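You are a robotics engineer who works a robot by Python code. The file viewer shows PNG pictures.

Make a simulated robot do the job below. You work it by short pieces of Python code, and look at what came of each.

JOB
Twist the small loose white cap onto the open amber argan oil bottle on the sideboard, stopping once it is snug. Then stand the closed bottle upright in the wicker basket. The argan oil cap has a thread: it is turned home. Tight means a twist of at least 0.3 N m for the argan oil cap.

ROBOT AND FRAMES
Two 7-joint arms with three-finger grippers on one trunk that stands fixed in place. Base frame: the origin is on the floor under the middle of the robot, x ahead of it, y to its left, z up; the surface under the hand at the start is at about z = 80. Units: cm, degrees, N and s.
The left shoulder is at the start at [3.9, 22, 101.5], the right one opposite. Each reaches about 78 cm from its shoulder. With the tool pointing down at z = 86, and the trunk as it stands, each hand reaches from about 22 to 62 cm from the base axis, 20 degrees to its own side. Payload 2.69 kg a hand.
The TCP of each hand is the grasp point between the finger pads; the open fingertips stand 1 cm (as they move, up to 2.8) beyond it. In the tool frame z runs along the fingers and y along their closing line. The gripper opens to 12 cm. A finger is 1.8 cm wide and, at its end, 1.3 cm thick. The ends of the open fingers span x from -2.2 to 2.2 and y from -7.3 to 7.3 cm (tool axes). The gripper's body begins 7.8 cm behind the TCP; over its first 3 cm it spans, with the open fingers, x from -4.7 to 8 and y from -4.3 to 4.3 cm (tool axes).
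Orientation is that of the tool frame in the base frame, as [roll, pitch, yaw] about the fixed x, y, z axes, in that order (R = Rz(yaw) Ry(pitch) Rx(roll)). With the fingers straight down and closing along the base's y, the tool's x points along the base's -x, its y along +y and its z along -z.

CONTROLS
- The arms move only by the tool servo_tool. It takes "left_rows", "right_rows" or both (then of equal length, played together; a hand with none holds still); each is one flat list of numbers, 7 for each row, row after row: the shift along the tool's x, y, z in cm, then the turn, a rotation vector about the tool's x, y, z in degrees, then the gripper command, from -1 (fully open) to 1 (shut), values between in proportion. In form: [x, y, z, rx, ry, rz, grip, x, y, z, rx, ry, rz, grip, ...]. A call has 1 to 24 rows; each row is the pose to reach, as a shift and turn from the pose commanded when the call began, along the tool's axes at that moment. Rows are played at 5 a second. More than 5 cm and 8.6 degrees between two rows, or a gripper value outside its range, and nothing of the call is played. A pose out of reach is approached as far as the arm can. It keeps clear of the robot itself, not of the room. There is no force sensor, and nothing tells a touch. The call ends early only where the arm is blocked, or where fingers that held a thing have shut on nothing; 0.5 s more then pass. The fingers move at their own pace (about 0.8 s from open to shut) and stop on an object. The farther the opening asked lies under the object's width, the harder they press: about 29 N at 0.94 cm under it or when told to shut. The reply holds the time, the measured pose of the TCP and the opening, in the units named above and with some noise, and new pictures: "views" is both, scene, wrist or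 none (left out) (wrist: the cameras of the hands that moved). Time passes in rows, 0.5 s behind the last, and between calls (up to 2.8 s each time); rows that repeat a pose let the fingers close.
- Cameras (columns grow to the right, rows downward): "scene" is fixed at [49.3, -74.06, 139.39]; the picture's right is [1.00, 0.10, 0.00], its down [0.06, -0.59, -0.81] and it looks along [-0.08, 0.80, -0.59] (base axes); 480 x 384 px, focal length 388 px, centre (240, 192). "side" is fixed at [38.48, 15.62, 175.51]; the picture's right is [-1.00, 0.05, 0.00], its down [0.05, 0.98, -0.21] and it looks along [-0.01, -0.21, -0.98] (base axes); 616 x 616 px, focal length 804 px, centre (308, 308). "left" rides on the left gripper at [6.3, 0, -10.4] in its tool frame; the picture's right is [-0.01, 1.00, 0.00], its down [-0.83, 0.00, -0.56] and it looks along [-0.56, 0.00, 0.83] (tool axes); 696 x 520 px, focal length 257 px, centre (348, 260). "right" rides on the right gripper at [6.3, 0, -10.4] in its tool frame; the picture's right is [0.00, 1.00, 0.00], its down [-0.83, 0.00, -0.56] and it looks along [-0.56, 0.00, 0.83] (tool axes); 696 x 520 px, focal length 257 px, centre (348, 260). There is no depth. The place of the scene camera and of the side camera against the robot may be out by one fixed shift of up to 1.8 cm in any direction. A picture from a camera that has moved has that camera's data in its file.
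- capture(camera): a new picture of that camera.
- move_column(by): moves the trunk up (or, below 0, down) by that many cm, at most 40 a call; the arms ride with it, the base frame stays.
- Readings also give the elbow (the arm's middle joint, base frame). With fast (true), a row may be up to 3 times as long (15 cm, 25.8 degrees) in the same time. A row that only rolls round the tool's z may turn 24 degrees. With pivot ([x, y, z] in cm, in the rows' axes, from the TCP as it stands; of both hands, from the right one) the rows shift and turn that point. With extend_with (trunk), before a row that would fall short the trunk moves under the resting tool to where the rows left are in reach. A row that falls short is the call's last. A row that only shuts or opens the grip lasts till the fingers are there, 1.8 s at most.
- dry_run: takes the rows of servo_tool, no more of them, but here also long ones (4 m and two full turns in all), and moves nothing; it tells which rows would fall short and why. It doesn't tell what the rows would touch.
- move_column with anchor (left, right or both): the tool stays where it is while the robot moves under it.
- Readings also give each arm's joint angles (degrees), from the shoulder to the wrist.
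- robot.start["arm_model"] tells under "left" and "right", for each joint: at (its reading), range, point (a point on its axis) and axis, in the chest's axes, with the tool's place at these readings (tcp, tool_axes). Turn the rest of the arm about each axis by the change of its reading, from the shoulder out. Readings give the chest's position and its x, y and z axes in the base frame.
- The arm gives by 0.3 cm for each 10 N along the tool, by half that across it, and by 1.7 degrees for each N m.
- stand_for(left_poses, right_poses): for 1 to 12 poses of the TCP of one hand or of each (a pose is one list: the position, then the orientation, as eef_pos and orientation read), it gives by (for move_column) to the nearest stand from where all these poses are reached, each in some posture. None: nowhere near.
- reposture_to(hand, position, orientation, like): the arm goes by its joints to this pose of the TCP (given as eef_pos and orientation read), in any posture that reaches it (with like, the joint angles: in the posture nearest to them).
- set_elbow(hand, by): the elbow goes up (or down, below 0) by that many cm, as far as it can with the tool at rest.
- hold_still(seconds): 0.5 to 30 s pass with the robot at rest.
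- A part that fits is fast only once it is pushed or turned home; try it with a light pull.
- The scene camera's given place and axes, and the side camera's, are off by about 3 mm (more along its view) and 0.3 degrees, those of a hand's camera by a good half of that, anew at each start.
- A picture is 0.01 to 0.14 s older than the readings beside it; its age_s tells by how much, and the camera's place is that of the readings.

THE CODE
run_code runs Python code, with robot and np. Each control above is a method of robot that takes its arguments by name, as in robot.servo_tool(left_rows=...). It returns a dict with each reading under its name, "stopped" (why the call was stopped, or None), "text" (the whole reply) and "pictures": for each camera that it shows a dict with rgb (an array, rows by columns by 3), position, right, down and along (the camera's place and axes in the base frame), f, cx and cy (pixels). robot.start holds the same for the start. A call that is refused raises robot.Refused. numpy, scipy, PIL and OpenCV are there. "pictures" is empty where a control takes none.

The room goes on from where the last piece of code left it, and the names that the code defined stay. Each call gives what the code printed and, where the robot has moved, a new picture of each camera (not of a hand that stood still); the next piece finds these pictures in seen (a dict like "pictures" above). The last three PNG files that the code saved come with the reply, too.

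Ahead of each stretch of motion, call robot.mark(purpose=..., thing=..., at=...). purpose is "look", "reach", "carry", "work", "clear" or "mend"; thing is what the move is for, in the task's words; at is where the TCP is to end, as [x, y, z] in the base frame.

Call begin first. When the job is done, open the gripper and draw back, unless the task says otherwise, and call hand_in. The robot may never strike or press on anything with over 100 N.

Request:
begin()

```text
The code runs in /workdir/runs/start0.
time: 0.0
left_eef_pos: [38.29, 26.89, 110.39]
left_orientation: [-180.0, 0.0, -179.9]
left_finger_gap: 12.0
left_joint angles: [169.6, 41.3, 62.6, 80.1, -50.9, -111.6, 35.7]
left_elbow: [17.12, 39.35, 121.13]
right_eef_pos: [33.31, -8.41, 111.92]
right_orientation: [-179.9, 0.0, 179.9]
right_finger_gap: 12.03
right_joint angles: [169.6, 20.6, 73.6, 82.4, -37.1, -104.2, 60.6]
right_elbow: [19.3, -29.96, 125.25]
trunk travel left (down, up): [-38.2, 5.6]
chest position: [2.04, 0.06, 102.21]
chest axes: [[0.9341, -0.0004, -0.3571], [0.0004, 1.0, 0.0], [0.3571, -0.0001, 0.9341]]
at 0 s; pictures: scene, right, left, side
```

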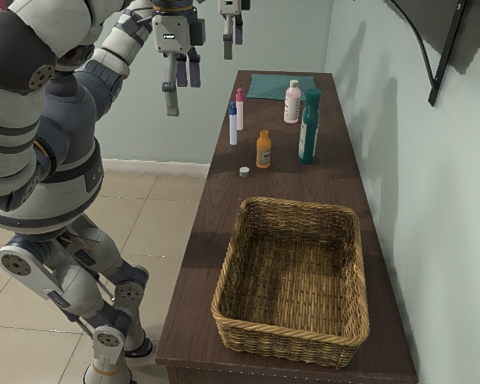

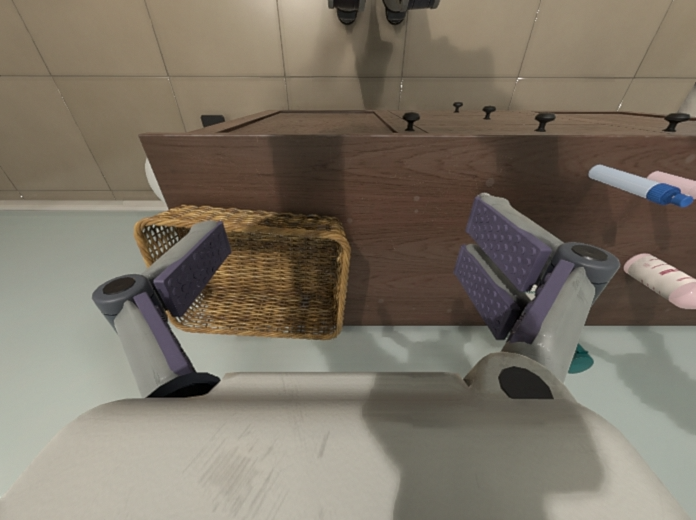

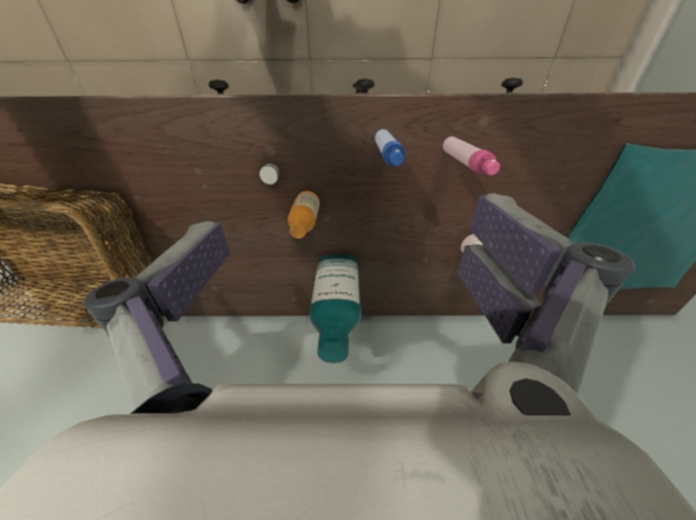

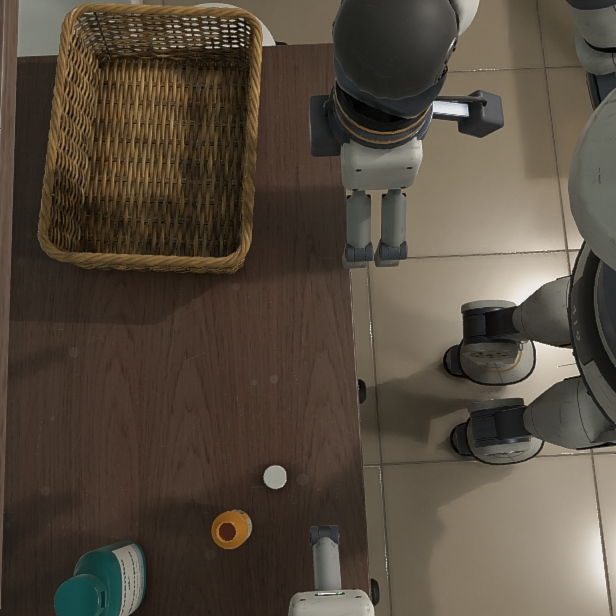

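```python
import json
from PIL import Image
s=robot.start
print(s.keys())
print(s['text'])
print(json.dumps(s['arm_model'],default=lambda o:np.asarray(o).tolist()))
P={k:v for k,v in s['pictures'].items()}
for k,v in P.items():
    print(k,{a:(b if a!='rgb' else b.shape) for a,b in v.items()})
def crop(p,box,sc,name):
    im=Image.fromarray(np.asarray(p['rgb']).astype('uint8')).crop(box)
    im=im.resize((int(im.width*sc),int(im.height*sc)),Image.BICUBIC); im.save(name)
crop(P['scene'],(220,110,300,190),10,'a.png')
crop(P['side'],(200,450,310,560),8,'b.png')
crop(P['left'],(245,150,345,250),8,'c.png')
```

```text
dict_keys(['stopped', 'text', 'time', 'left_eef_pos', 'left_orientation', 'left_finger_gap', 'left_joint angles', 'left_elbow', 'right_eef_pos', 'right_orientation', 'right_finger_gap', 'right_joint angles', 'right_elbow', 'trunk travel left (down, up)', 'chest position', 'chest axes', 'pictures', 'arm_model'])
time: 0.0
left_eef_pos: [38.29, 26.89, 110.39]
left_orientation: [-180.0, 0.0, -179.9]
left_finger_gap: 12.0
left_joint angles: [169.6, 41.3, 62.6, 80.1, -50.9, -111.6, 35.7]
left_elbow: [17.12, 39.35, 121.13]
right_eef_pos: [33.31, -8.41, 111.92]
right_orientation: [-179.9, 0.0, 179.9]
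right_finger_gap: 12.03
right_joint angles: [169.6, 20.6, 73.6, 82.4, -37.1, -104.2, 60.6]
right_elbow: [19.3, -29.96, 125.25]
trunk travel left (down, up): [-38.2, 5.6]
chest position: [2.04, 0.06, 102.21]
chest axes: [[0.9341, -0.0004, -0.3571], [0.0004, 1.0, 0.0], [0.3571, -0.0001, 0.9341]]
{"left": {"at": [169.6, 41.34, 62.58, 80.06, -50.89, -111.59, 35.68], "range": [[-66.0, 170.0], [-23.0, 147.0], [-147.0, 147.0], [2.0, 144.0], [-164.0, 164.0], [-115.0, 115.0], [-172.0, 172.0]], "point": [[2.0, 15.42, 0.0], [2.0, 22.02, 0.0], [3.18, 27.79, 6.45], [7.53, 39.37, 22.9], [12.57, 36.87, 30.0], [23.06, 26.96, 41.21], [25.03, 26.96, 36.07]], "axis": [[0.0, -1.0, 0.0], [-0.9836, 0.0, 0.1806], [-0.1356, -0.6606, -0.7384], [0.8181, 0.3457, -0.4595], [-0.5739, 0.5424, -0.6136], [-0.5448, -0.8122, -0.2084], [-0.3573, 0.0, 0.934]], "slides": [false, false, false, false, false, false, false], "tcp": [30.94, 26.96, 20.63], "tool_axes": [[-0.934, 0.0001, -0.3573], [0.0001, 1.0, 0.0], [0.3573, 0.0, -0.934]]}, "right": {"at": [169.6, 20.64, 73.62, 82.43, -37.06, -104.23, 60.55], "range": [[-66.0, 170.0], [-23.0, 147.0], [-147.0, 147.0], [2.0, 144.0], [-164.0, 164.0], [-115.0, 115.0], [-172.0, 172.0]], "point": [[2.0, -15.42, 0.0], [2.0, -22.02, 0.0], [3.48, -25.1, 8.04], [7.88, -29.75, 27.6], [11.3, -23.82, 33.52], [17.84, -8.4, 40.85], [19.81, -8.4, 35.71]], "axis": [[0.0, -1.0, 0.0], [0.9836, 0.0, -0.1806], [0.169, -0.3526, 0.9204], [-0.9257, 0.2638, 0.271], [0.3577, 0.8435, 0.4006], [0.8128, -0.4924, 0.3111], [0.3577, 0.0004, -0.9338]], "slides": [false, false, false, false, false, false, false], "tcp": [25.73, -8.39, 20.26], "tool_axes": [[-0.9338, 0.001, -0.3577], [0.0008, 1.0, 0.0007], [0.3577, 0.0004, -0.9338]]}}
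scene {'position': array([ 49.3 , -74.06, 139.39]), 'right': array([0.9953, 0.0973, 0.    ]), 'down': array([ 0.0575, -0.5878, -0.807 ]), 'along': array([-0.0785,  0.8032, -0.5906]), 'f': 387.8, 'cx': 240.0, 'cy': 192.0, 'age_s': 0.035, 'rgb': (384, 480, 3)}
right {'position': array([ 27.14,  -8.3 , 122.34]), 'right': array([-1.9e-03,  1.0e+00,  7.0e-04]), 'down': array([0.8312, 0.0012, 0.5559]), 'along': array([ 0.5559,  0.0017, -0.8312]), 'f': 257.0, 'cx': 348.0, 'cy': 260.0, 'age_s': 0.032, 'rgb': (520, 696, 3)}
left {'position': array([ 32.04,  26.88, 120.82]), 'right': array([ 7.e-03,  1.e+00, -6.e-04]), 'down': array([ 0.8308, -0.0055,  0.5565]), 'along': array([ 0.5565, -0.0044, -0.8308]), 'f': 257.0, 'cx': 348.0, 'cy': 260.0, 'age_s': 0.028, 'rgb': (520, 696, 3)}
side {'position': array([ 38.48,  15.62, 175.51]), 'right': array([-0.9987,  0.0507,  0.    ]), 'down': array([ 0.0496,  0.9765, -0.2095]), 'along': array([-0.0106, -0.2092, -0.9778]), 'f': 803.7, 'cx': 308.0, 'cy': 308.0, 'age_s': 0.026, 'rgb': (616, 616, 3)}
at 0 s; pictures: a.png, b.png, c.png
```

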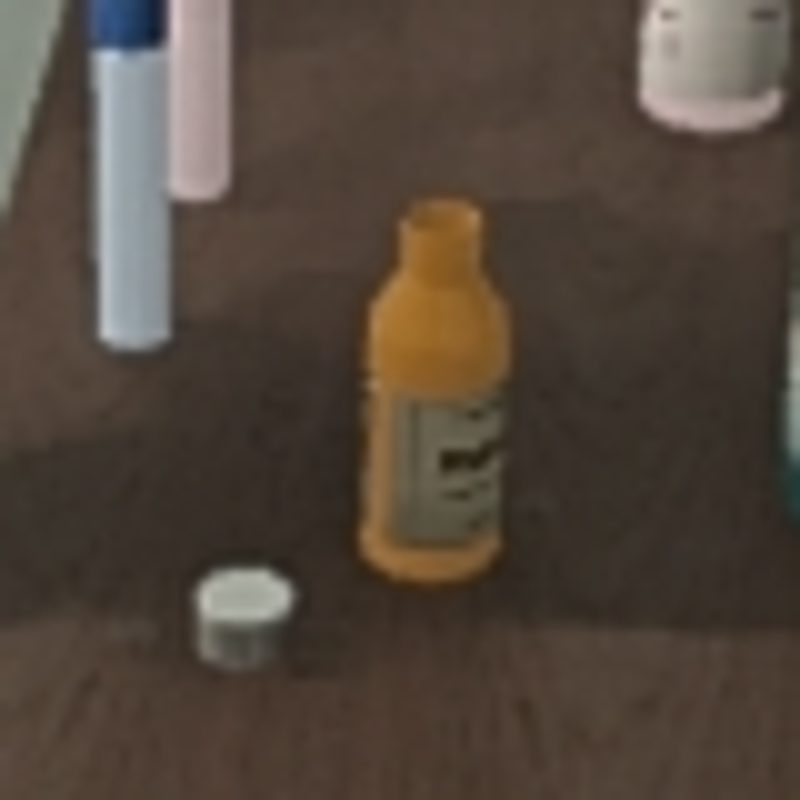

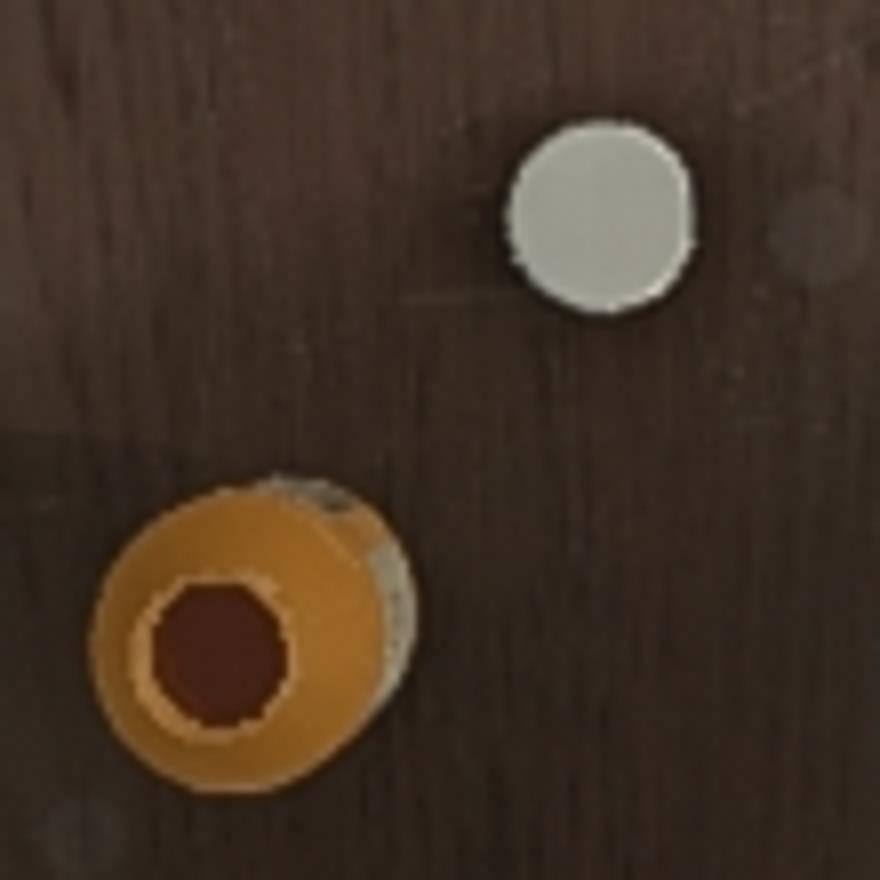

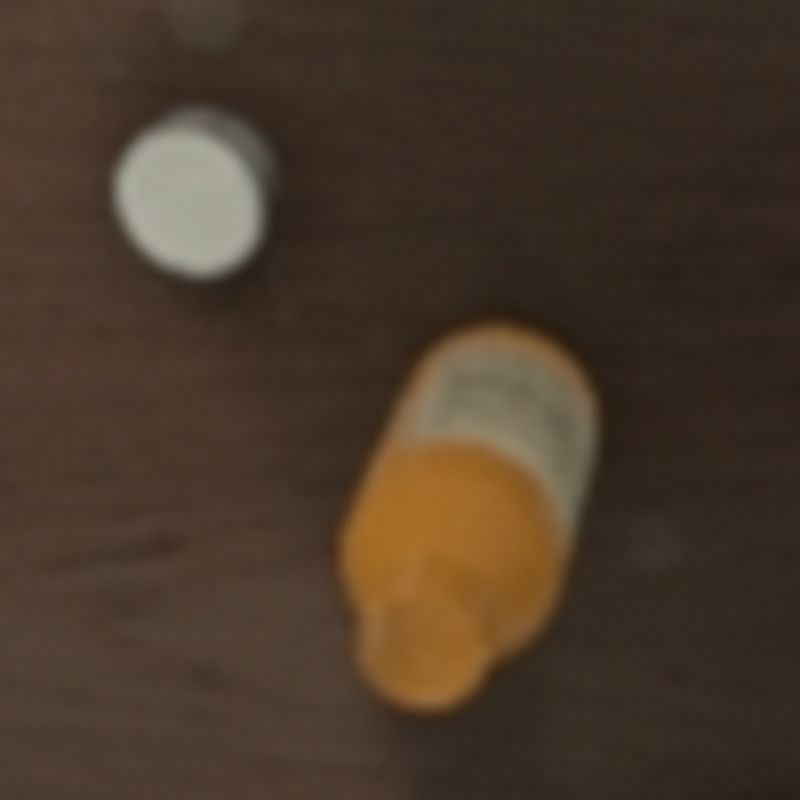

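```python
from scipy.spatial.transform import Rotation as Rot
np.set_printoptions(precision=2,suppress=True,linewidth=160)
def ray(p,uv):
    d=np.array(p['along'])+np.array(p['right'])*(uv[0]-p['cx'])/p['f']+np.array(p['down'])*(uv[1]-p['cy'])/p['f']
    return np.array(p['position'],float),d/np.linalg.norm(d)
def atz(p,uv,z):
    o,d=ray(p,uv); return o+d*(z-o[2])/d[2]
def proj(p,X):
    v=np.asarray(X,float)-np.array(p['position']); z=v@np.array(p['along'])
    return np.stack([p['cx']+p['f']*(v@np.array(p['right']))/z,p['cy']+p['f']*(v@np.array(p['down']))/z],-1)
def tri(obs):
    A=np.zeros((3,3));b=np.zeros(3)
    for p,uv in obs:
        o,d=ray(p,uv);M=np.eye(3)-np.outer(d,d);A+=M;b+=M@o
    X=np.linalg.solve(A,b)
    return X,[ (lambda o,d:(np.eye(3)-np.outer(d,d))@(o-X))(*ray(p,uv)) for p,uv in obs]
cap={'scene':(244.5,169.5),'side':(275.25,477),'left':(268.6,175.1)}
mouth={'scene':(264.3,131.7),'side':(226.6,532.1),'left':(298,231.5)}
for n,o in (('cap',cap),('mouth',mouth)):
    for cs in (('scene','side'),('scene','left'),('side','left'),('scene','side','left')):
        X,r=tri([(P[c],o[c]) for c in cs]); print(n,cs,X,np.array(r).round(2).tolist())
for z in (80,81,82): print(z,[atz(P[c],cap[c],z) for c in cap])
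for z in (90,91,92): print(z,[atz(P[c],mouth[c],z) for c in cap])
crop(P['side'],(280,500,400,616),8,'a.png')
crop(P['side'],(300,130,440,280),6,'b.png')
crop(P['scene'],(140,0,270,130),7,'c.png')
```

```text
cap ('scene', 'side') [42.02 15.05 81.61] [[-0.19, -0.02, -0.01], [0.19, 0.02, 0.01]]
cap ('scene', 'left') [42.31 14.85 81.88] [[-0.45, -0.1, -0.09], [0.45, 0.1, 0.09]]
cap ('side', 'left') [42.29 15.2  83.14] [[-0.14, -0.11, -0.01], [0.14, 0.11, 0.01]]
cap ('scene', 'side', 'left') [42.26 14.96 81.86] [[-0.42, -0.12, -0.13], [-0.07, 0.12, -0.0], [0.49, 0.0, 0.13]]
mouth ('scene', 'side') [46.85 20.35 90.66] [[-0.18, -0.01, -0.02], [0.18, 0.01, 0.02]]
mouth ('scene', 'left') [47.06 20.18 90.95] [[-0.38, -0.1, -0.18], [0.38, 0.1, 0.18]]
mouth ('side', 'left') [46.96 20.38 91.95] [[-0.06, -0.09, -0.01], [0.06, 0.09, 0.01]]
mouth ('scene', 'side', 'left') [47.04 20.26 90.94] [[-0.36, -0.11, -0.2], [-0.04, 0.09, 0.0], [0.4, 0.03, 0.2]]
80 [array([41.62, 17.51, 80.  ]), array([42.27, 15.07, 80.  ]), array([43.3 , 14.34, 80.  ])]
81 [array([41.75, 15.97, 81.  ]), array([42.23, 15.07, 81.  ]), array([43.03, 14.65, 81.  ])]
82 [array([41.88, 14.43, 82.  ]), array([42.19, 15.08, 82.  ]), array([42.75, 14.96, 82.  ])]
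90 [array([46.64, 21.58, 90.  ]), array([47.09, 20.4 , 90.  ]), array([48.03, 20.03, 90.  ])]
91 [array([46.69, 19.65, 91.  ]), array([46.99, 20.35, 91.  ]), array([47.51, 20.25, 91.  ])]
92 [array([46.75, 17.71, 92.  ]), array([46.89, 20.29, 92.  ]), array([46.99, 20.47, 92.  ])]
at 0 s; pictures: a.png, b.png, c.png
```

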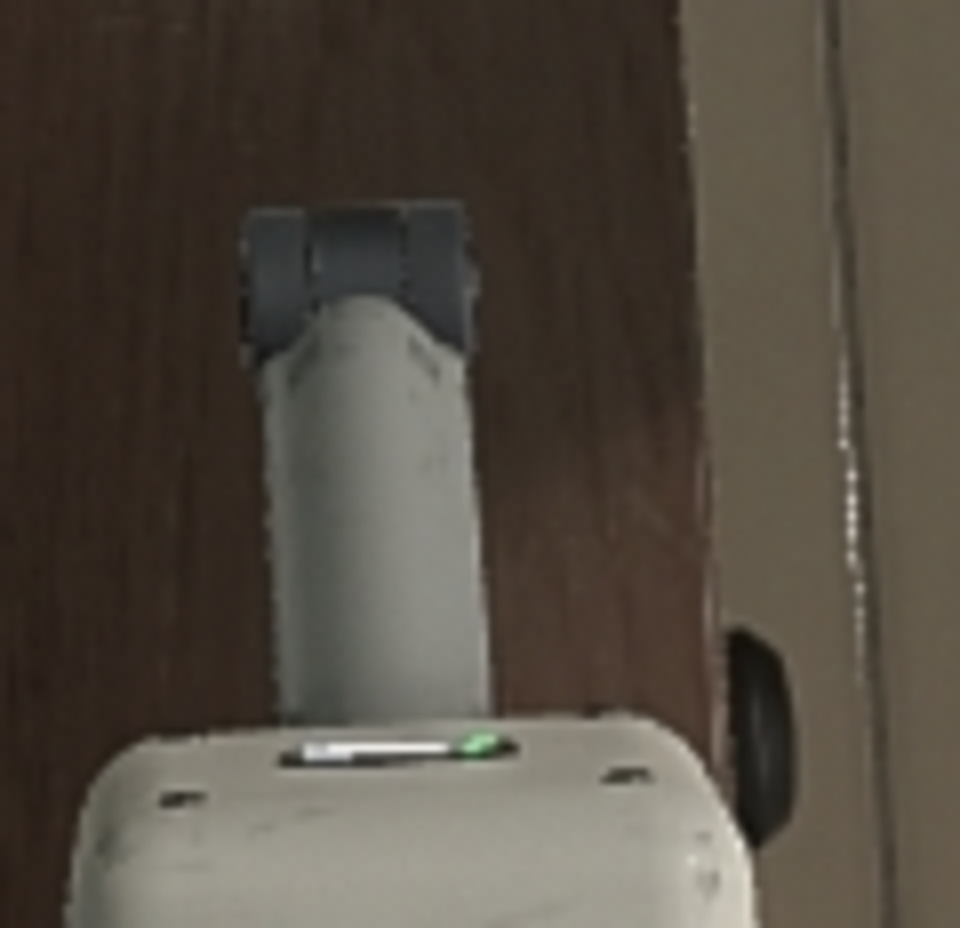

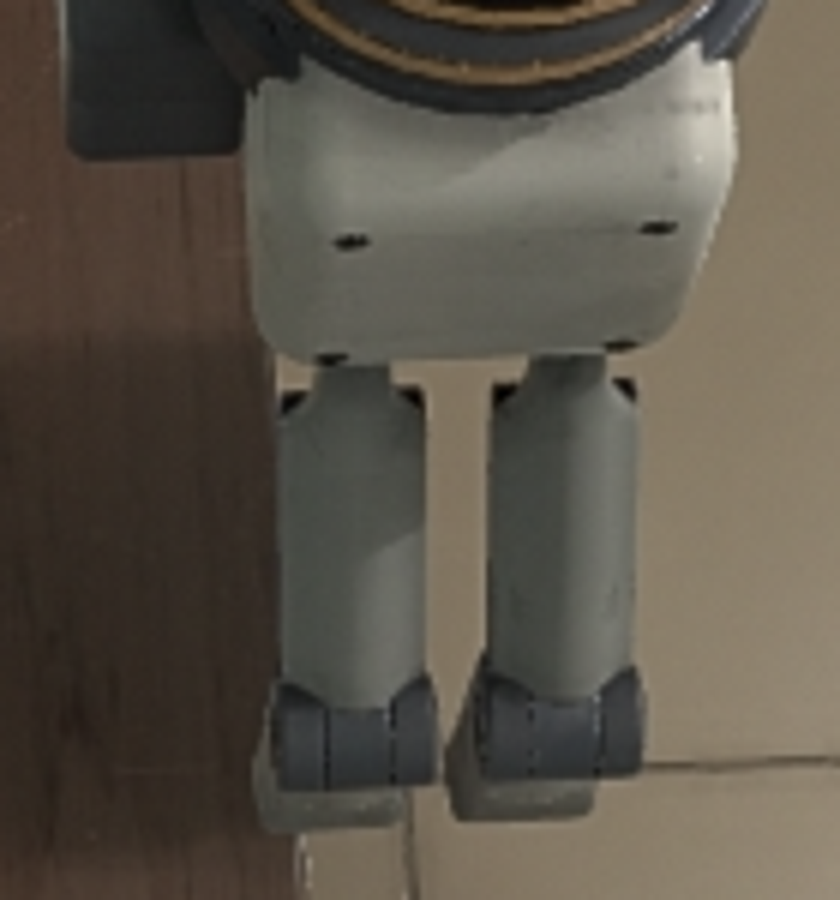

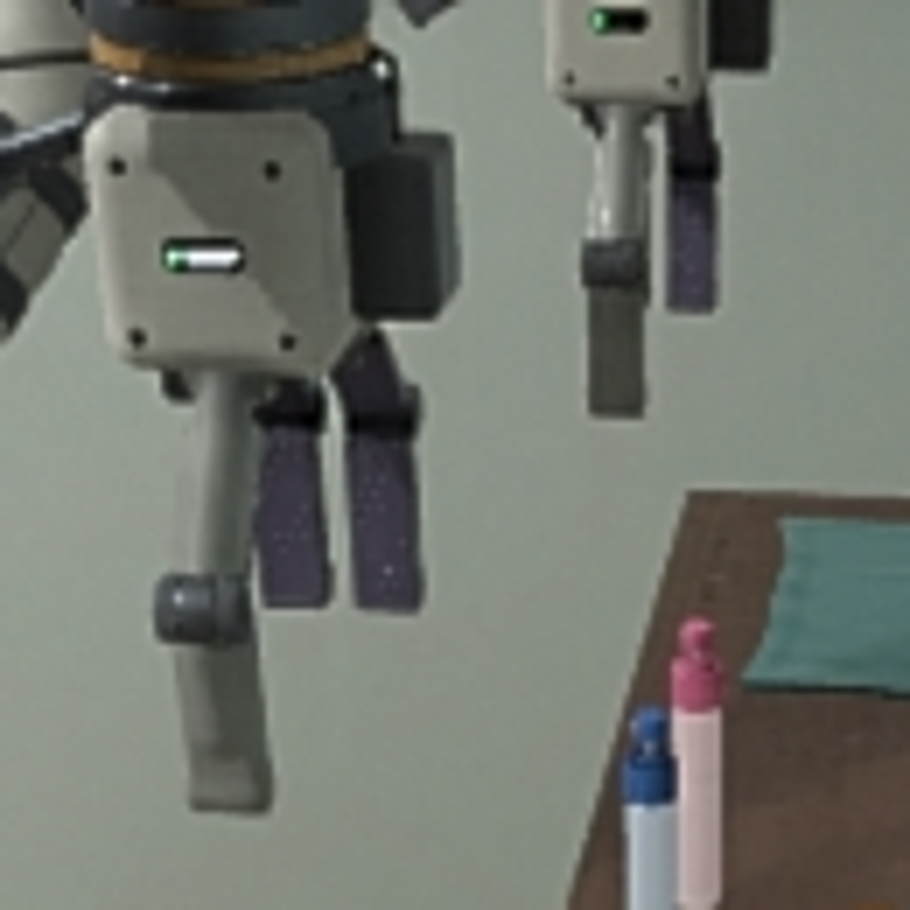

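```python
def Rm(o): return Rot.from_euler('xyz',o,degrees=True).as_matrix()
def tp(st,h,v): return np.array(st[h+'_eef_pos'])+Rm(st[h+'_orientation'])@np.array(v,float)
print(proj(P['side'],tp(s,'right',[0,7.3,0.6])),(371.3,267.3))
print(proj(P['side'],tp(s,'left',[0,-7.8,-3.5])),(324.5,525.6))
print(proj(P['scene'],tp(s,'right',[0,-7,1])),(173,115.6))
print(proj(P['scene'],tp(s,'right',[0,6,1])),(188.9,86.7))
print(proj(P['scene'],tp(s,'left',[0,-7,1])),(228.3,59.4))
crop(P['scene'],(220,70,330,180),8,'a.png')
crop(P['left'],(290,110,530,380),4,'b.png')
crop(P['right'],(470,140,696,400),4,'c.png')
```

```text
[360.13 269.92] (371.3, 267.3)
[312.75 527.92] (324.5, 525.6)
[179.18 118.04] (173, 115.6)
[194.19  89.18] (188.9, 86.7)
[232.56  61.5 ] (228.3, 59.4)
at 0 s; pictures: a.png, b.png, c.png
```

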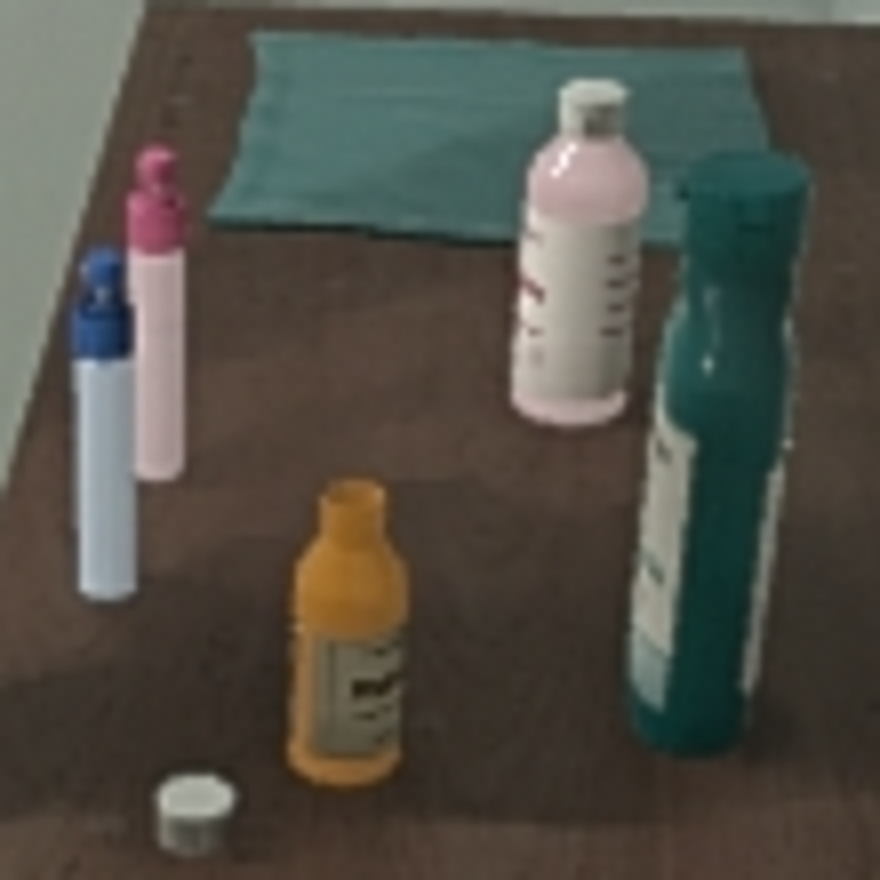

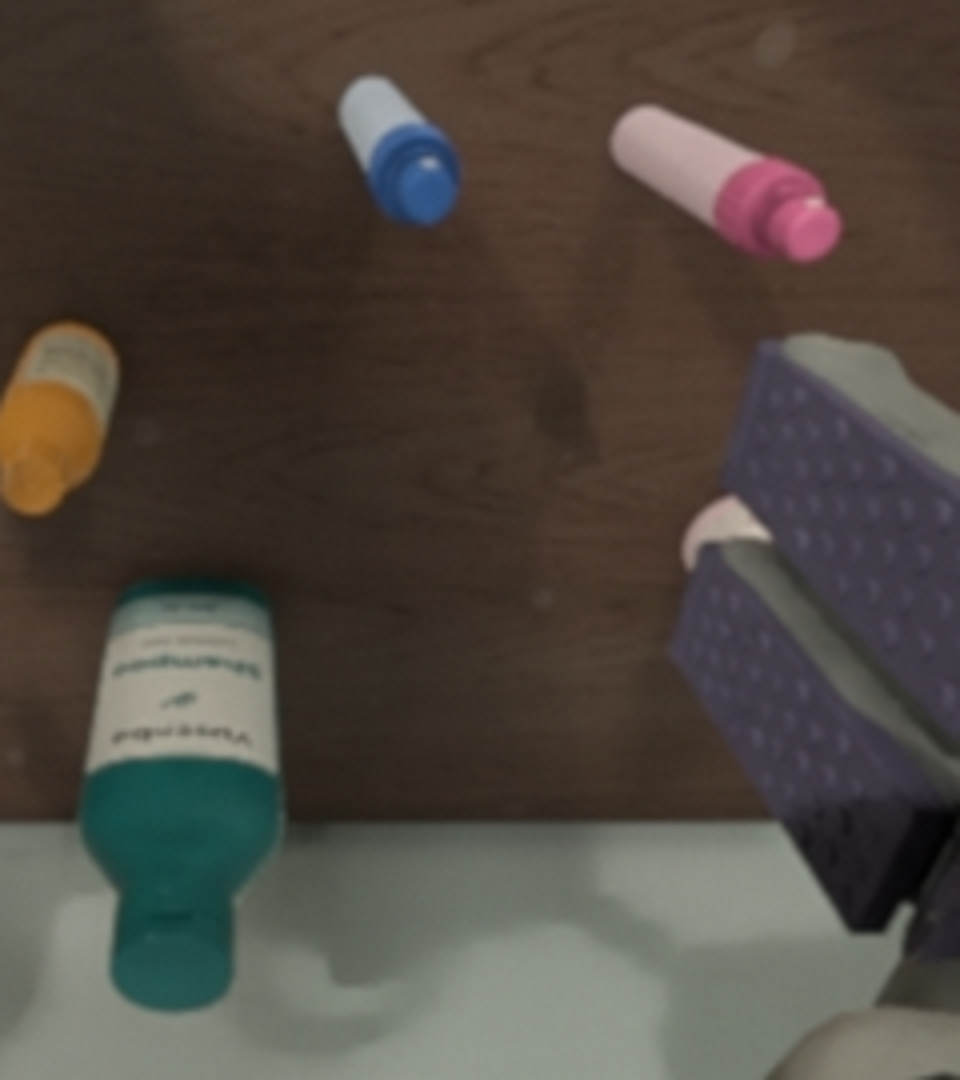

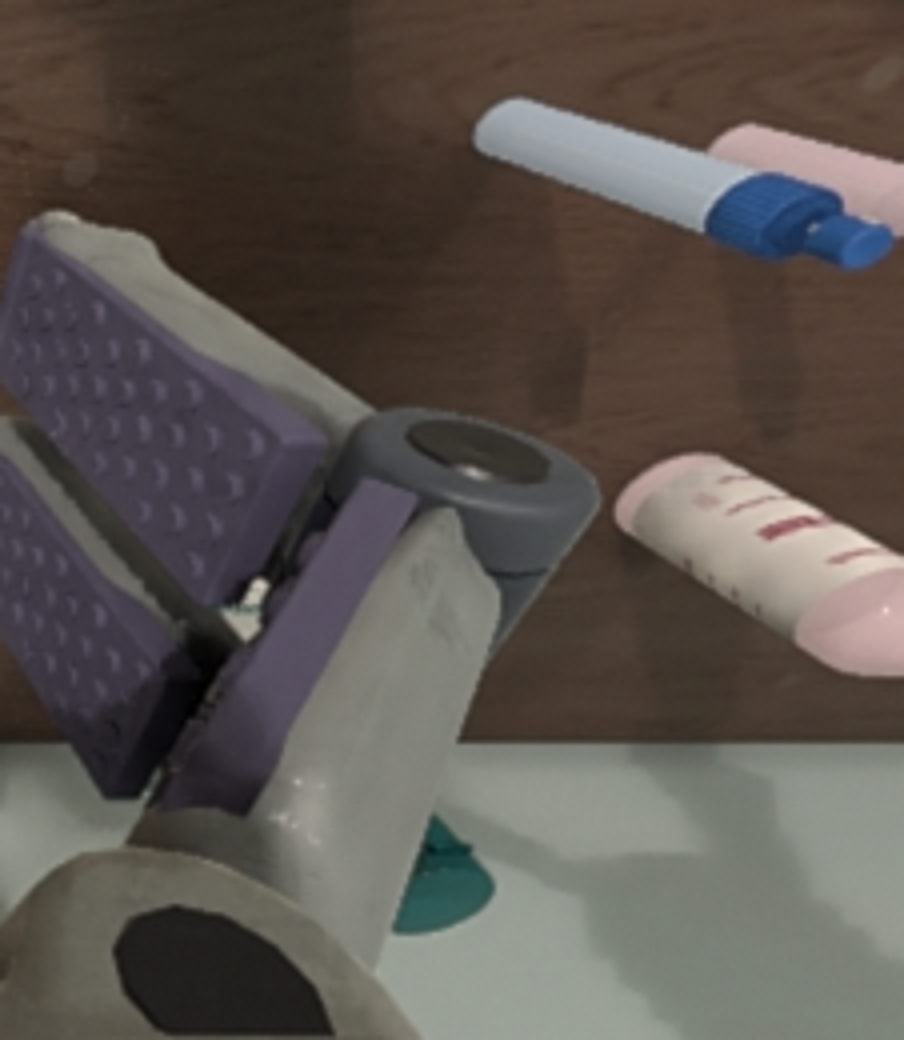

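```python
def avg(cam,n=6):
    ps=[robot.capture(camera=cam)['pictures'][cam] for i in range(n)]
    p=dict(ps[0]); p['rgb']=np.mean([np.asarray(q['rgb'],float) for q in ps],0)
    for k in ('position','right','down','along'): p[k]=np.mean([q[k] for q in ps],0)
    return p
A={c:avg(c,4) for c in P}
def cropg(p,box,sc,name,g=1.0):
    a=np.clip(np.asarray(p['rgb'],float)*g,0,255)
    im=Image.fromarray(a.astype('uint8')).crop(box)
    im=im.resize((int(im.width*sc),int(im.height*sc)),Image.BICUBIC); im.save(name)
cropg(A['side'],(40,320,340,600),3.5,'a.png',2.2)
cropg(A['right'],(380,150,520,320),6,'b.png',2.2)
cropg(A['left'],(120,100,500,280),3,'c.png',2.4)
for c in A: print(c,A[c]['position'],A[c]['along'])
print(robot.capture(camera='side')['text'])
```

```text
scene [ 49.3  -74.06 139.39] [-0.08  0.8  -0.59]
right [ 27.14  -8.3  122.34] [ 0.56  0.   -0.83]
left [ 32.04  26.88 120.82] [ 0.56 -0.   -0.83]
side [ 38.48  15.62 175.51] [-0.01 -0.21 -0.98]
taken
at 0 s; pictures: a.png, b.png, c.png
```

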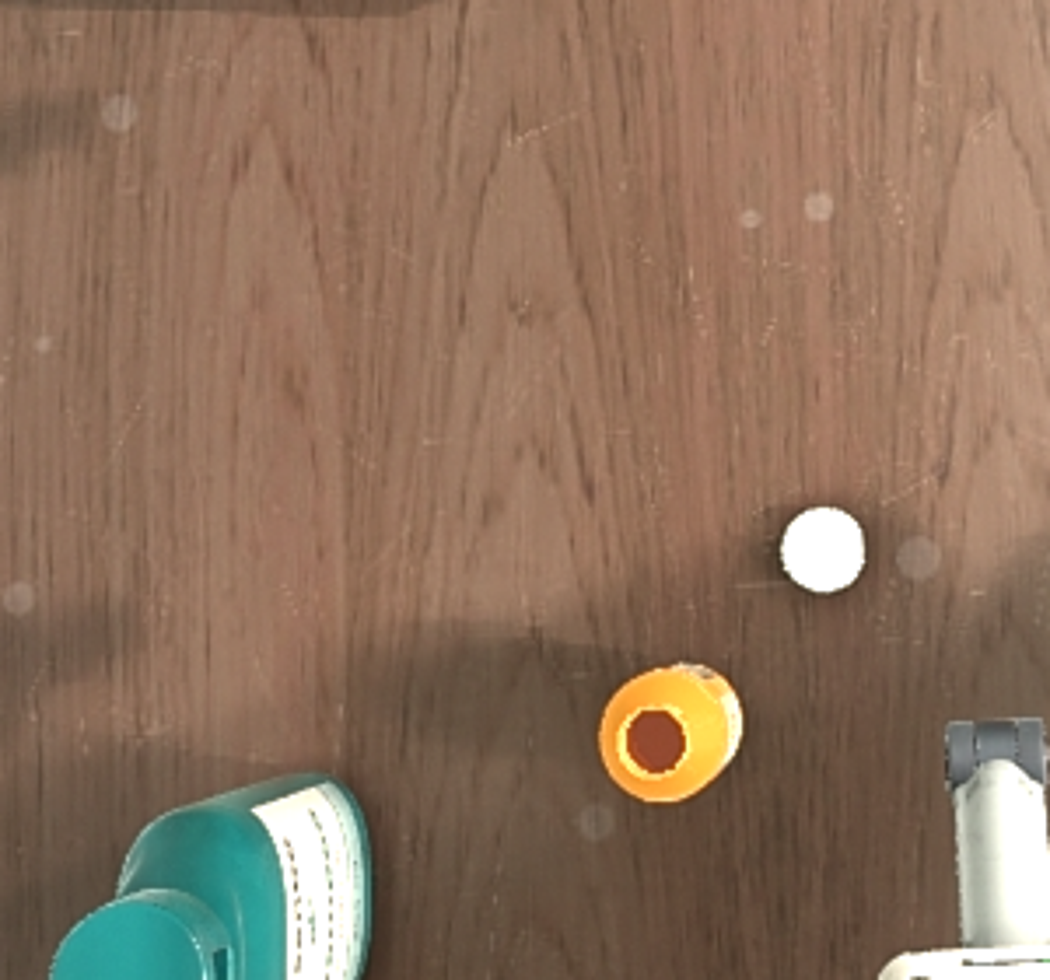

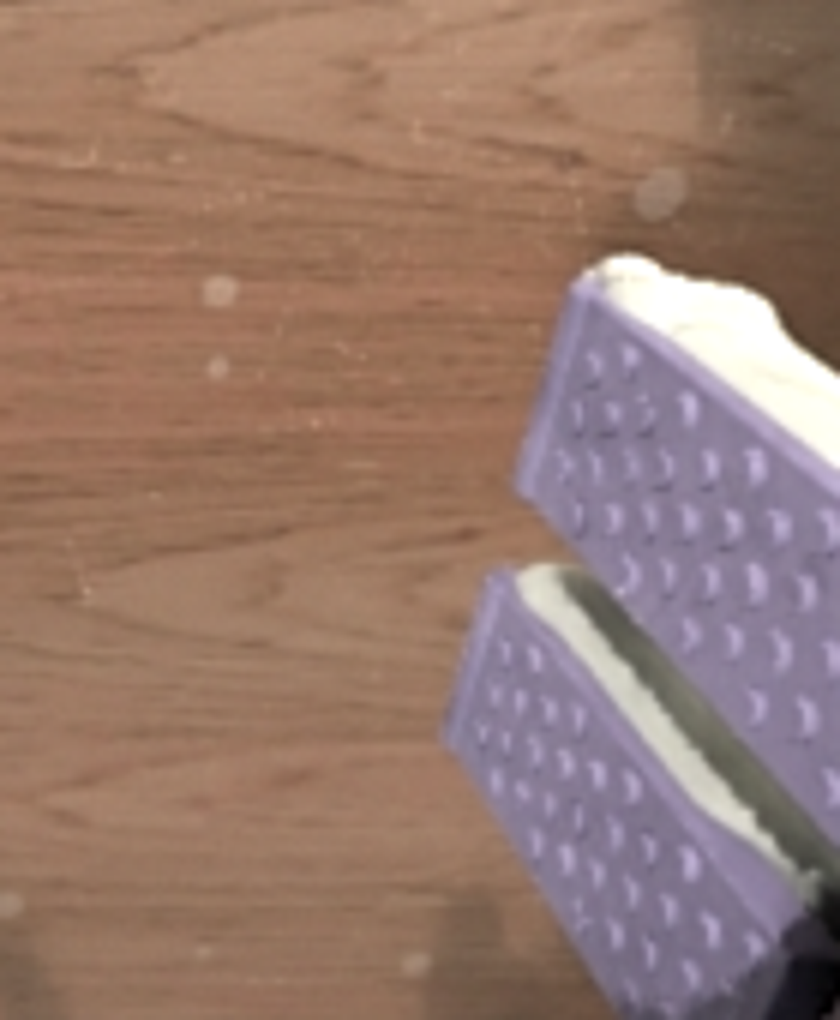

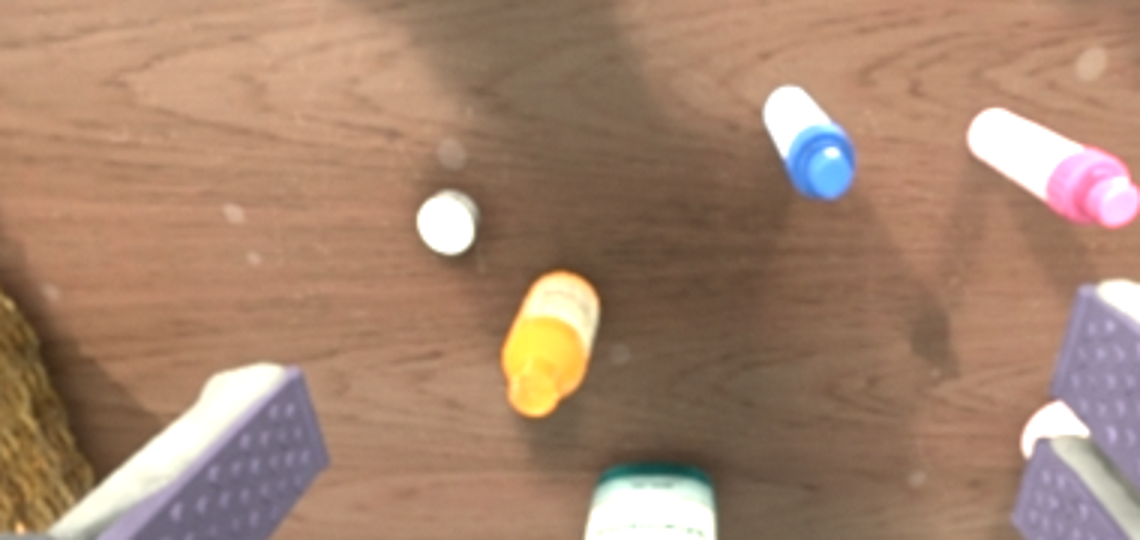

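```python
from scipy.optimize import least_squares
sd=lambda u,v:(40+u/3.5,320+v/3.5); rt=lambda u,v:(380+u/6,150+v/6); lf=lambda u,v:(120+u/3,100+v/3)
pts={
'T1':{'side':sd(919,557),'right':rt(661,194),'left':lf(452,154)},
'T2':{'side':sd(819,207),'right':rt(220,291),'left':lf(233,213)},
'T3':{'side':sd(750,218),'right':rt(218,367),'left':lf(254,258)},
'T4':{'side':sd(597,822),'left':lf(620,353)},
'T5':{'side':sd(119,113),'right':rt(8,905)},
'T6':{'side':sd(18,598),'right':rt(416,964)},
'T7':{'left':lf(1091,63),'right':(470+880/4,140+73/4)},
'cap':cap,'mouth':mouth,
'blue':{'scene':(232.6,102.2),'left':(396.5,159),'right':(686.5,201.75)},
'pink':{'scene':(239.6,89.4),'left':(492.5,168.2)},
'sham':{'scene':(313.7,92),'left':(333.2,352.5)},
}
known=[('side',tp(s,'right',[0,7.3,0.6]),(371.3,267.3),(1.5,4)),
('scene',tp(s,'right',[0,-7,1]),(173,115.6),(1,2.5)),('scene',tp(s,'right',[0,6,1]),(188.9,86.7),(1,1.5)),('scene',tp(s,'left',[0,-7,1]),(228.3,59.4),(1,2.5)),
('side',tp(s,'left',[0,-7.8,-3.5]),(324.5,525.6),(1.5,20))]
cams=['scene','side','left','right']
def adj(p,dp,dr):
    q=dict(p); R=Rot.from_rotvec(np.radians(dr)).as_matrix()
    q['position']=np.array(p['position'])+dp
    for k in ('right','down','along'): q[k]=R@np.array(p[k])
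    return q
names=list(pts)
def unpack(x):
    sh=x[:3]; C={}
    for i,c in enumerate(cams):
        e=x[4+6*i:10+6*i]; C[c]=adj(P[c],e[:3]+(sh if i<2 else 0),e[3:])
    return C,x[3],dict(zip(names,x[28:].reshape(-1,3)))
def res(x):
    C,zt,X=unpack(x); r=list(x[:3]/1.0)
    for i in range(4): r+=list(x[4+6*i:10+6*i]/(0.25 if i<2 else 0.15))
    for n in names:
        for c,uv in pts[n].items(): r+=list((proj(C[c],X[n])-uv)/0.4)
        if n[0]=='T': r.append((X[n][2]-zt)/0.02)
    for c,Xk,uv,sg in known: r+=list((proj(C[c],Xk)-uv)/np.array(sg))
    return np.array(r)
x0=np.r_[0,0,0,80,np.zeros(24),np.concatenate([tri([(P[c],uv) for c,uv in pts[n].items()])[0] for n in names])]
o=least_squares(res,x0); C,zt,X=unpack(o.x); xb=o.x
sg=np.sqrt(np.diag(np.linalg.inv(o.jac.T@o.jac)))
print(o.cost,o.x[:4],sg[:4]);print(o.x[4:28].reshape(4,6))
for i,n in enumerate(names): print(n,X[n],sg[28+3*i:31+3*i])
d=lambda c,Y:(Y-C[c]['position'])@C[c]['along']/C[c]['f']
print('cap d',23.7*d('side',X['cap']),'neck d',20.8*d('side',X['mouth']),'body d',37.5*d('side',X['mouth']-[0,0,3.5]),14.3*d('scene',X['mouth']-[0,0,7]))
# basket rim corners
for a,b in (((247,199),(243,262)),((356,209),(45,254)),((368,341),(68,12)),((214,321),(256,14))):
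    print(tri([(C['scene'],a),(C['side'],b)])[0])
for b in ((100,57),(240,57),(232,254),(80,250)): print(atz(C['side'],b,zt+0.7))
print('edge',atz(C['side'],(355,350),zt),atz(C['side'],(8,350),zt))
```

```text
6.466886102716257 [ 0.83  0.12 -0.73 79.85] [0.26 0.34 0.33 0.25]
[[-0.03  0.06  0.04  0.12 -0.05 -0.17]
 [ 0.09 -0.05 -0.09 -0.11  0.07  0.02]
 [ 0.02  0.06 -0.13  0.06 -0.08  0.08]
 [-0.14 -0.08  0.15  0.12  0.05  0.01]]
T1 [39.91 15.37 79.85] [0.1  0.13 0.25]
T2 [42.71  3.59 79.85] [0.11 0.12 0.25]
T3 [45.06  3.88 79.85] [0.12 0.13 0.25]
T4 [50.71 23.2  79.85] [0.14 0.15 0.25]
T5 [66.41 -0.78 79.85] [0.21 0.14 0.25]
T6 [69.54 15.18 79.85] [0.22 0.15 0.25]
T7 [36.09 45.96 79.85] [0.11 0.25 0.25]
cap [42.98 14.95 81.39] [0.1  0.13 0.23]
mouth [47.8  20.24 90.4 ] [0.1  0.13 0.2 ]
blue [38.08 31.8  93.47] [0.1  0.16 0.18]
pink [39.04 41.76 93.5 ] [0.12 0.25 0.27]
sham [ 60.11  24.9  100.08] [0.17 0.15 0.17]
cap d 2.6923760959587777 neck d 2.1047582289335875 body d 3.9542506812847726 4.000546858836095
[45.36 -8.36 89.01]
[ 67.41 -10.3   89.43]
[ 65.14 -40.13  88.96]
[ 42.82 -38.81  88.82]
[ 63.3  -38.93  80.55]
[ 45.34 -38.04  80.55]
[ 47.16 -11.82  80.55]
[ 65.62 -13.25  80.55]
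edge [32.92  0.61 79.85] [74.28 -1.47 79.85]
at 0 s; pictures: none, as the robot has not moved
```

```python
def eul(R): return Rot.from_matrix(R).as_euler('xyz',degrees=True)
def down(yaw): return Rm([180,0,yaw])
def sideR(az,tilt,camup=True):
    a,t=np.radians([az,tilt]); z=np.array([np.cos(a)*np.cos(t),np.sin(a)*np.cos(t),-np.sin(t)])
    x=np.array([np.cos(a)*np.sin(t),np.sin(a)*np.sin(t),np.cos(t)])*(1 if camup else -1)
    return np.c_[x,np.cross(z,x),z]
def pose(p,R): return [float(v) for v in np.r_[p,eul(R)]]
def sf(**k):
    try: r=robot.stand_for(**k); print(r['text'])
    except Exception as e: print('err',e)
sf(right_poses=[pose([43,15,82.5],down(180))])
sf(right_poses=[pose([47.8,20.25,92],down(180))])
sf(right_poses=[pose([47.8,20.25,95],down(180)),pose([43,15,82.5],down(180))])
sf(left_poses=[pose([52,-17,92],down(180))])
sf(left_poses=[pose([52,-17,104],down(180))])
sf(right_poses=[pose([54,-23,104],down(180)),pose([54,-23,92],down(180))])
sf(right_poses=[pose([47,8,95],down(180))])
sf(left_poses=[pose([47.8,20.25,84],sideR(-10,15)),pose([47,8,84],sideR(-30,15))])
sf(right_poses=[pose([47.8,20.25,84],sideR(60,15))])
```

```text
by: None
by: None
by: None
by: None
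by: None
by: None
by: None
by: 0.0
by: 0.0
at 0 s; pictures: scene, side
```

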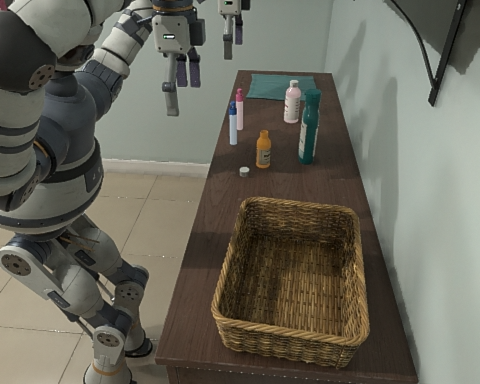

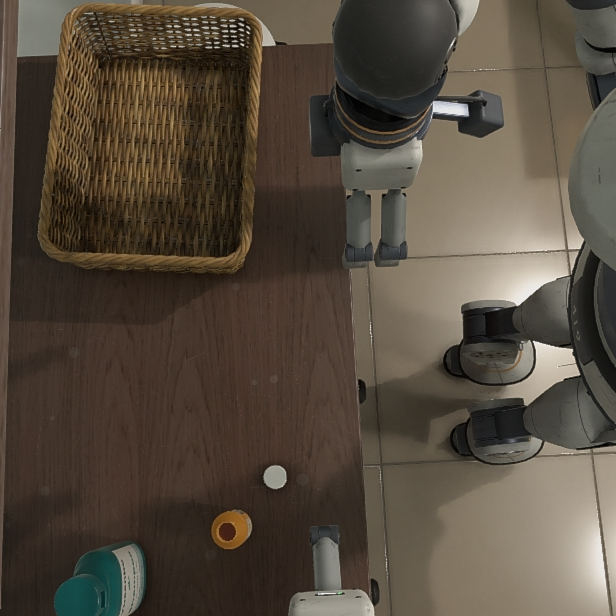

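```python
AM=s['arm_model']
CH={'p':np.array(s['chest position']),'R':np.array(s['chest axes']).T}
def fk(h,q,full=False):
    m=AM[h]; R=np.eye(3); t=np.zeros(3); ps=[]
    for i in range(7):
        a=np.array(m['axis'][i]); p=np.array(m['point'][i]); ps.append(R@p+t)
        Ri=Rot.from_rotvec(a/np.linalg.norm(a)*np.radians(q[i]-m['at'][i])).as_matrix()
        t=t+R@(p-Ri@p); R=R@Ri
    pos=CH['p']+CH['R']@(R@np.array(m['tcp'])+t); Rt=CH['R']@R@np.array(m['tool_axes']).T
    if full: return pos,Rt,np.array([CH['p']+CH['R']@p for p in ps])
    return pos,Rt
for h in ('left','right'):
    p,R,ps=fk(h,s[h+'_joint angles'],True); print(p,eul(R),ps[1],ps[3],ps[5])
```

```text
[ 38.31  26.98 110.43] [179.94   0.01 179.93] [  3.92  22.08 101.5 ] [ 17.27  39.41 120.92] [ 38.3   26.96 132.47]
[ 33.33  -8.33 111.94] [179.99   0.09 179.85] [  3.9  -21.96 101.5 ] [ 19.25 -29.68 125.18] [ 33.3   -8.33 133.99]
at 0 s; pictures: none, as the robot has not moved
```

```python
def ik(h,p,R,q0,w=0.003):
    lo,hi=np.array(AM[h]['range']).T; q0=np.clip(q0,lo+.01,hi-.01)
    def f(q):
        a,b=fk(h,q); return np.r_[a-p,np.degrees(Rot.from_matrix(b@R.T).as_rotvec())*.5,(q-q0)*w]
    o=least_squares(f,q0,bounds=(lo,hi),max_nfev=60); return o.x,np.linalg.norm(o.fun[:6])
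rng=np.random.default_rng(0)
def iks(h,p,R,n=10,show=4):
    lo,hi=np.array(AM[h]['range']).T; out=[]
    for i in range(n):
        q0=np.array(s[h+'_joint angles']) if i==0 else rng.uniform(lo,hi)
        q,e=ik(h,np.array(p,float),R,q0); out.append((round(e,1),-min(np.min(q-lo),np.min(hi-q)),i,q))
    print(h,p,eul(R).round())
    for e,m,i,q in [out[0]]+sorted(out,key=lambda a:a[:3])[:show]: print('   ',i,e,round(-m),q.round(),fk(h,q,True)[2][3].round())
iks('right',[43,15,82.5],down(180),show=2)
iks('left',[43,15,82.5],down(180),show=2)
iks('left',[47.8,20.25,92.5],down(180),show=2)
iks('right',[54,-23,92],down(180),show=2)
iks('right',[47.8,20.25,84],sideR(60,15))
iks('right',[47.8,20.25,85],sideR(60,30,False))
iks('right',[58,-17,85],sideR(60,30,False))
iks('right',[58,-17,85],sideR(60,30,True))
sf(right_poses=[pose([52,-23,92],down(180)),pose([50,-20,103],down(180))])
sf(right_poses=[pose([42,0,95],down(180))])
sf(left_poses=[pose([42,0,95],down(180))])
sf(right_poses=[pose([47.8,20.25,85],sideR(60,30))])
sf(right_poses=[pose([47.8,20.25,85],sideR(60,30,False))])
```

```text
right [43, 15, 82.5] [180.   0. 180.]
    0 0.0 0 [125. -23.  72.  45. -64. -83.  64.] [ 29.  -8. 107.]
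    5 0.0 0 [124. -23.  73.  45. -66. -84.  65.] [ 29.  -8. 106.]
    0 0.0 0 [125. -23.  72.  45. -64. -83.  64.] [ 29.  -8. 107.]
left [43, 15, 82.5] [180.   0. 180.]
    0 0.0 30 [140.  32.  57. 102. -68. -70.  58.] [ 27.  35. 113.]
    6 0.0 31 [ 139.   33.   58.  102.  111.   71. -121.] [ 27.  36. 112.]
    0 0.0 30 [140.  32.  57. 102. -68. -70.  58.] [ 27.  35. 113.]
left [47.8, 20.25, 92.5] [180.   0. 180.]
    0 0.0 23 [147.  33.  59.  83. -59. -85.  40.] [ 26.  36. 115.]
    0 0.0 23 [147.  33.  59.  83. -59. -85.  40.] [ 26.  36. 115.]
    4 0.0 17 [132.  37.  83.  83. -74. -98.  46.] [ 27.  37. 110.]
right [54, -23, 92] [180.   0. 180.]
    0 0.0 26 [139.  25.  58.  58. -59. -89.  25.] [ 29. -32. 113.]
    0 0.0 26 [139.  25.  58.  58. -59. -89.  25.] [ 29. -32. 113.]
    3 0.0 11 [ 123.   29.   93.   58.  -85. -104.   30.] [ 30. -34. 107.]
right [47.8, 20.25, 84] [180. -75.  60.]
    0 0.0 32 [104.   9.  75.  93.  -6.  26.  96.] [ 33. -24.  97.]
    8 0.0 34 [92. 11. 89. 93. 10. 26. 65.] [ 31. -25.  92.]
    9 0.0 32 [102.   9.  77.  93.  -3.  25.  90.] [ 33. -24.  96.]
    0 0.0 32 [104.   9.  75.  93.  -6.  26.  96.] [ 33. -24.  97.]
    4 0.0 29 [112.   6.  65.  93. -16.  27. 115.] [ 33. -22. 101.]
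right [47.8, 20.25, 85] [-180.   60. -120.]
    0 0.0 28 [ 109.    7.   82.   91. -136.  -32.   52.] [ 33. -23. 100.]
    0 0.0 28 [ 109.    7.   82.   91. -136.  -32.   52.] [ 33. -23. 100.]
    6 0.0 17 [ 123.    2.   65.   91. -147.  -21.   81.] [ 33. -21. 107.]
    2 0.0 8 [145. -15.  37.  91. -29.  20.  -6.] [ 28. -13. 115.]
    4 0.0 0 [150. -23.  29.  91. -39.  25.  16.] [ 26.  -9. 116.]
right [58, -17, 85] [-180.   60. -120.]
    0 0.0 54 [102.  53.  93.  81. -48. -39. -57.] [ 23. -44.  99.]
    0 0.0 54 [102.  53.  93.  81. -48. -39. -57.] [ 23. -44.  99.]
    3 0.0 47 [123.  50.  60.  81. -15. -32. -78.] [ 24. -43. 104.]
    9 0.0 26 [ 144.   22.    4.   81. -114.   48.   52.] [ 28. -33. 114.]
    7 0.0 22 [ 82.  49. 125.  81. 109.  52. 133.] [ 23. -42.  93.]
right [58, -17, 85] [180. -60.  60.]
    0 0.0 44 [126.  48.  54.  81.  -6. -31.  96.] [ 25. -42. 106.]
    7 0.0 51 [119.  51.  66.  81. -23. -33. 107.] [ 24. -43. 103.]
    0 0.0 44 [126.  48.  54.  81.  -6. -31.  96.] [ 25. -42. 106.]
    8 0.0 30 [140.  35.  22.  81.  41. -37.  64.] [ 27. -38. 111.]
    1 0.0 29 [141.  33.  20.  81.  44. -38.  63.] [ 27. -37. 112.]
by: 0.0
by: 0.0
by: 0.0
by: 0.0
by: 0.0
at 0 s; pictures: scene, side
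```

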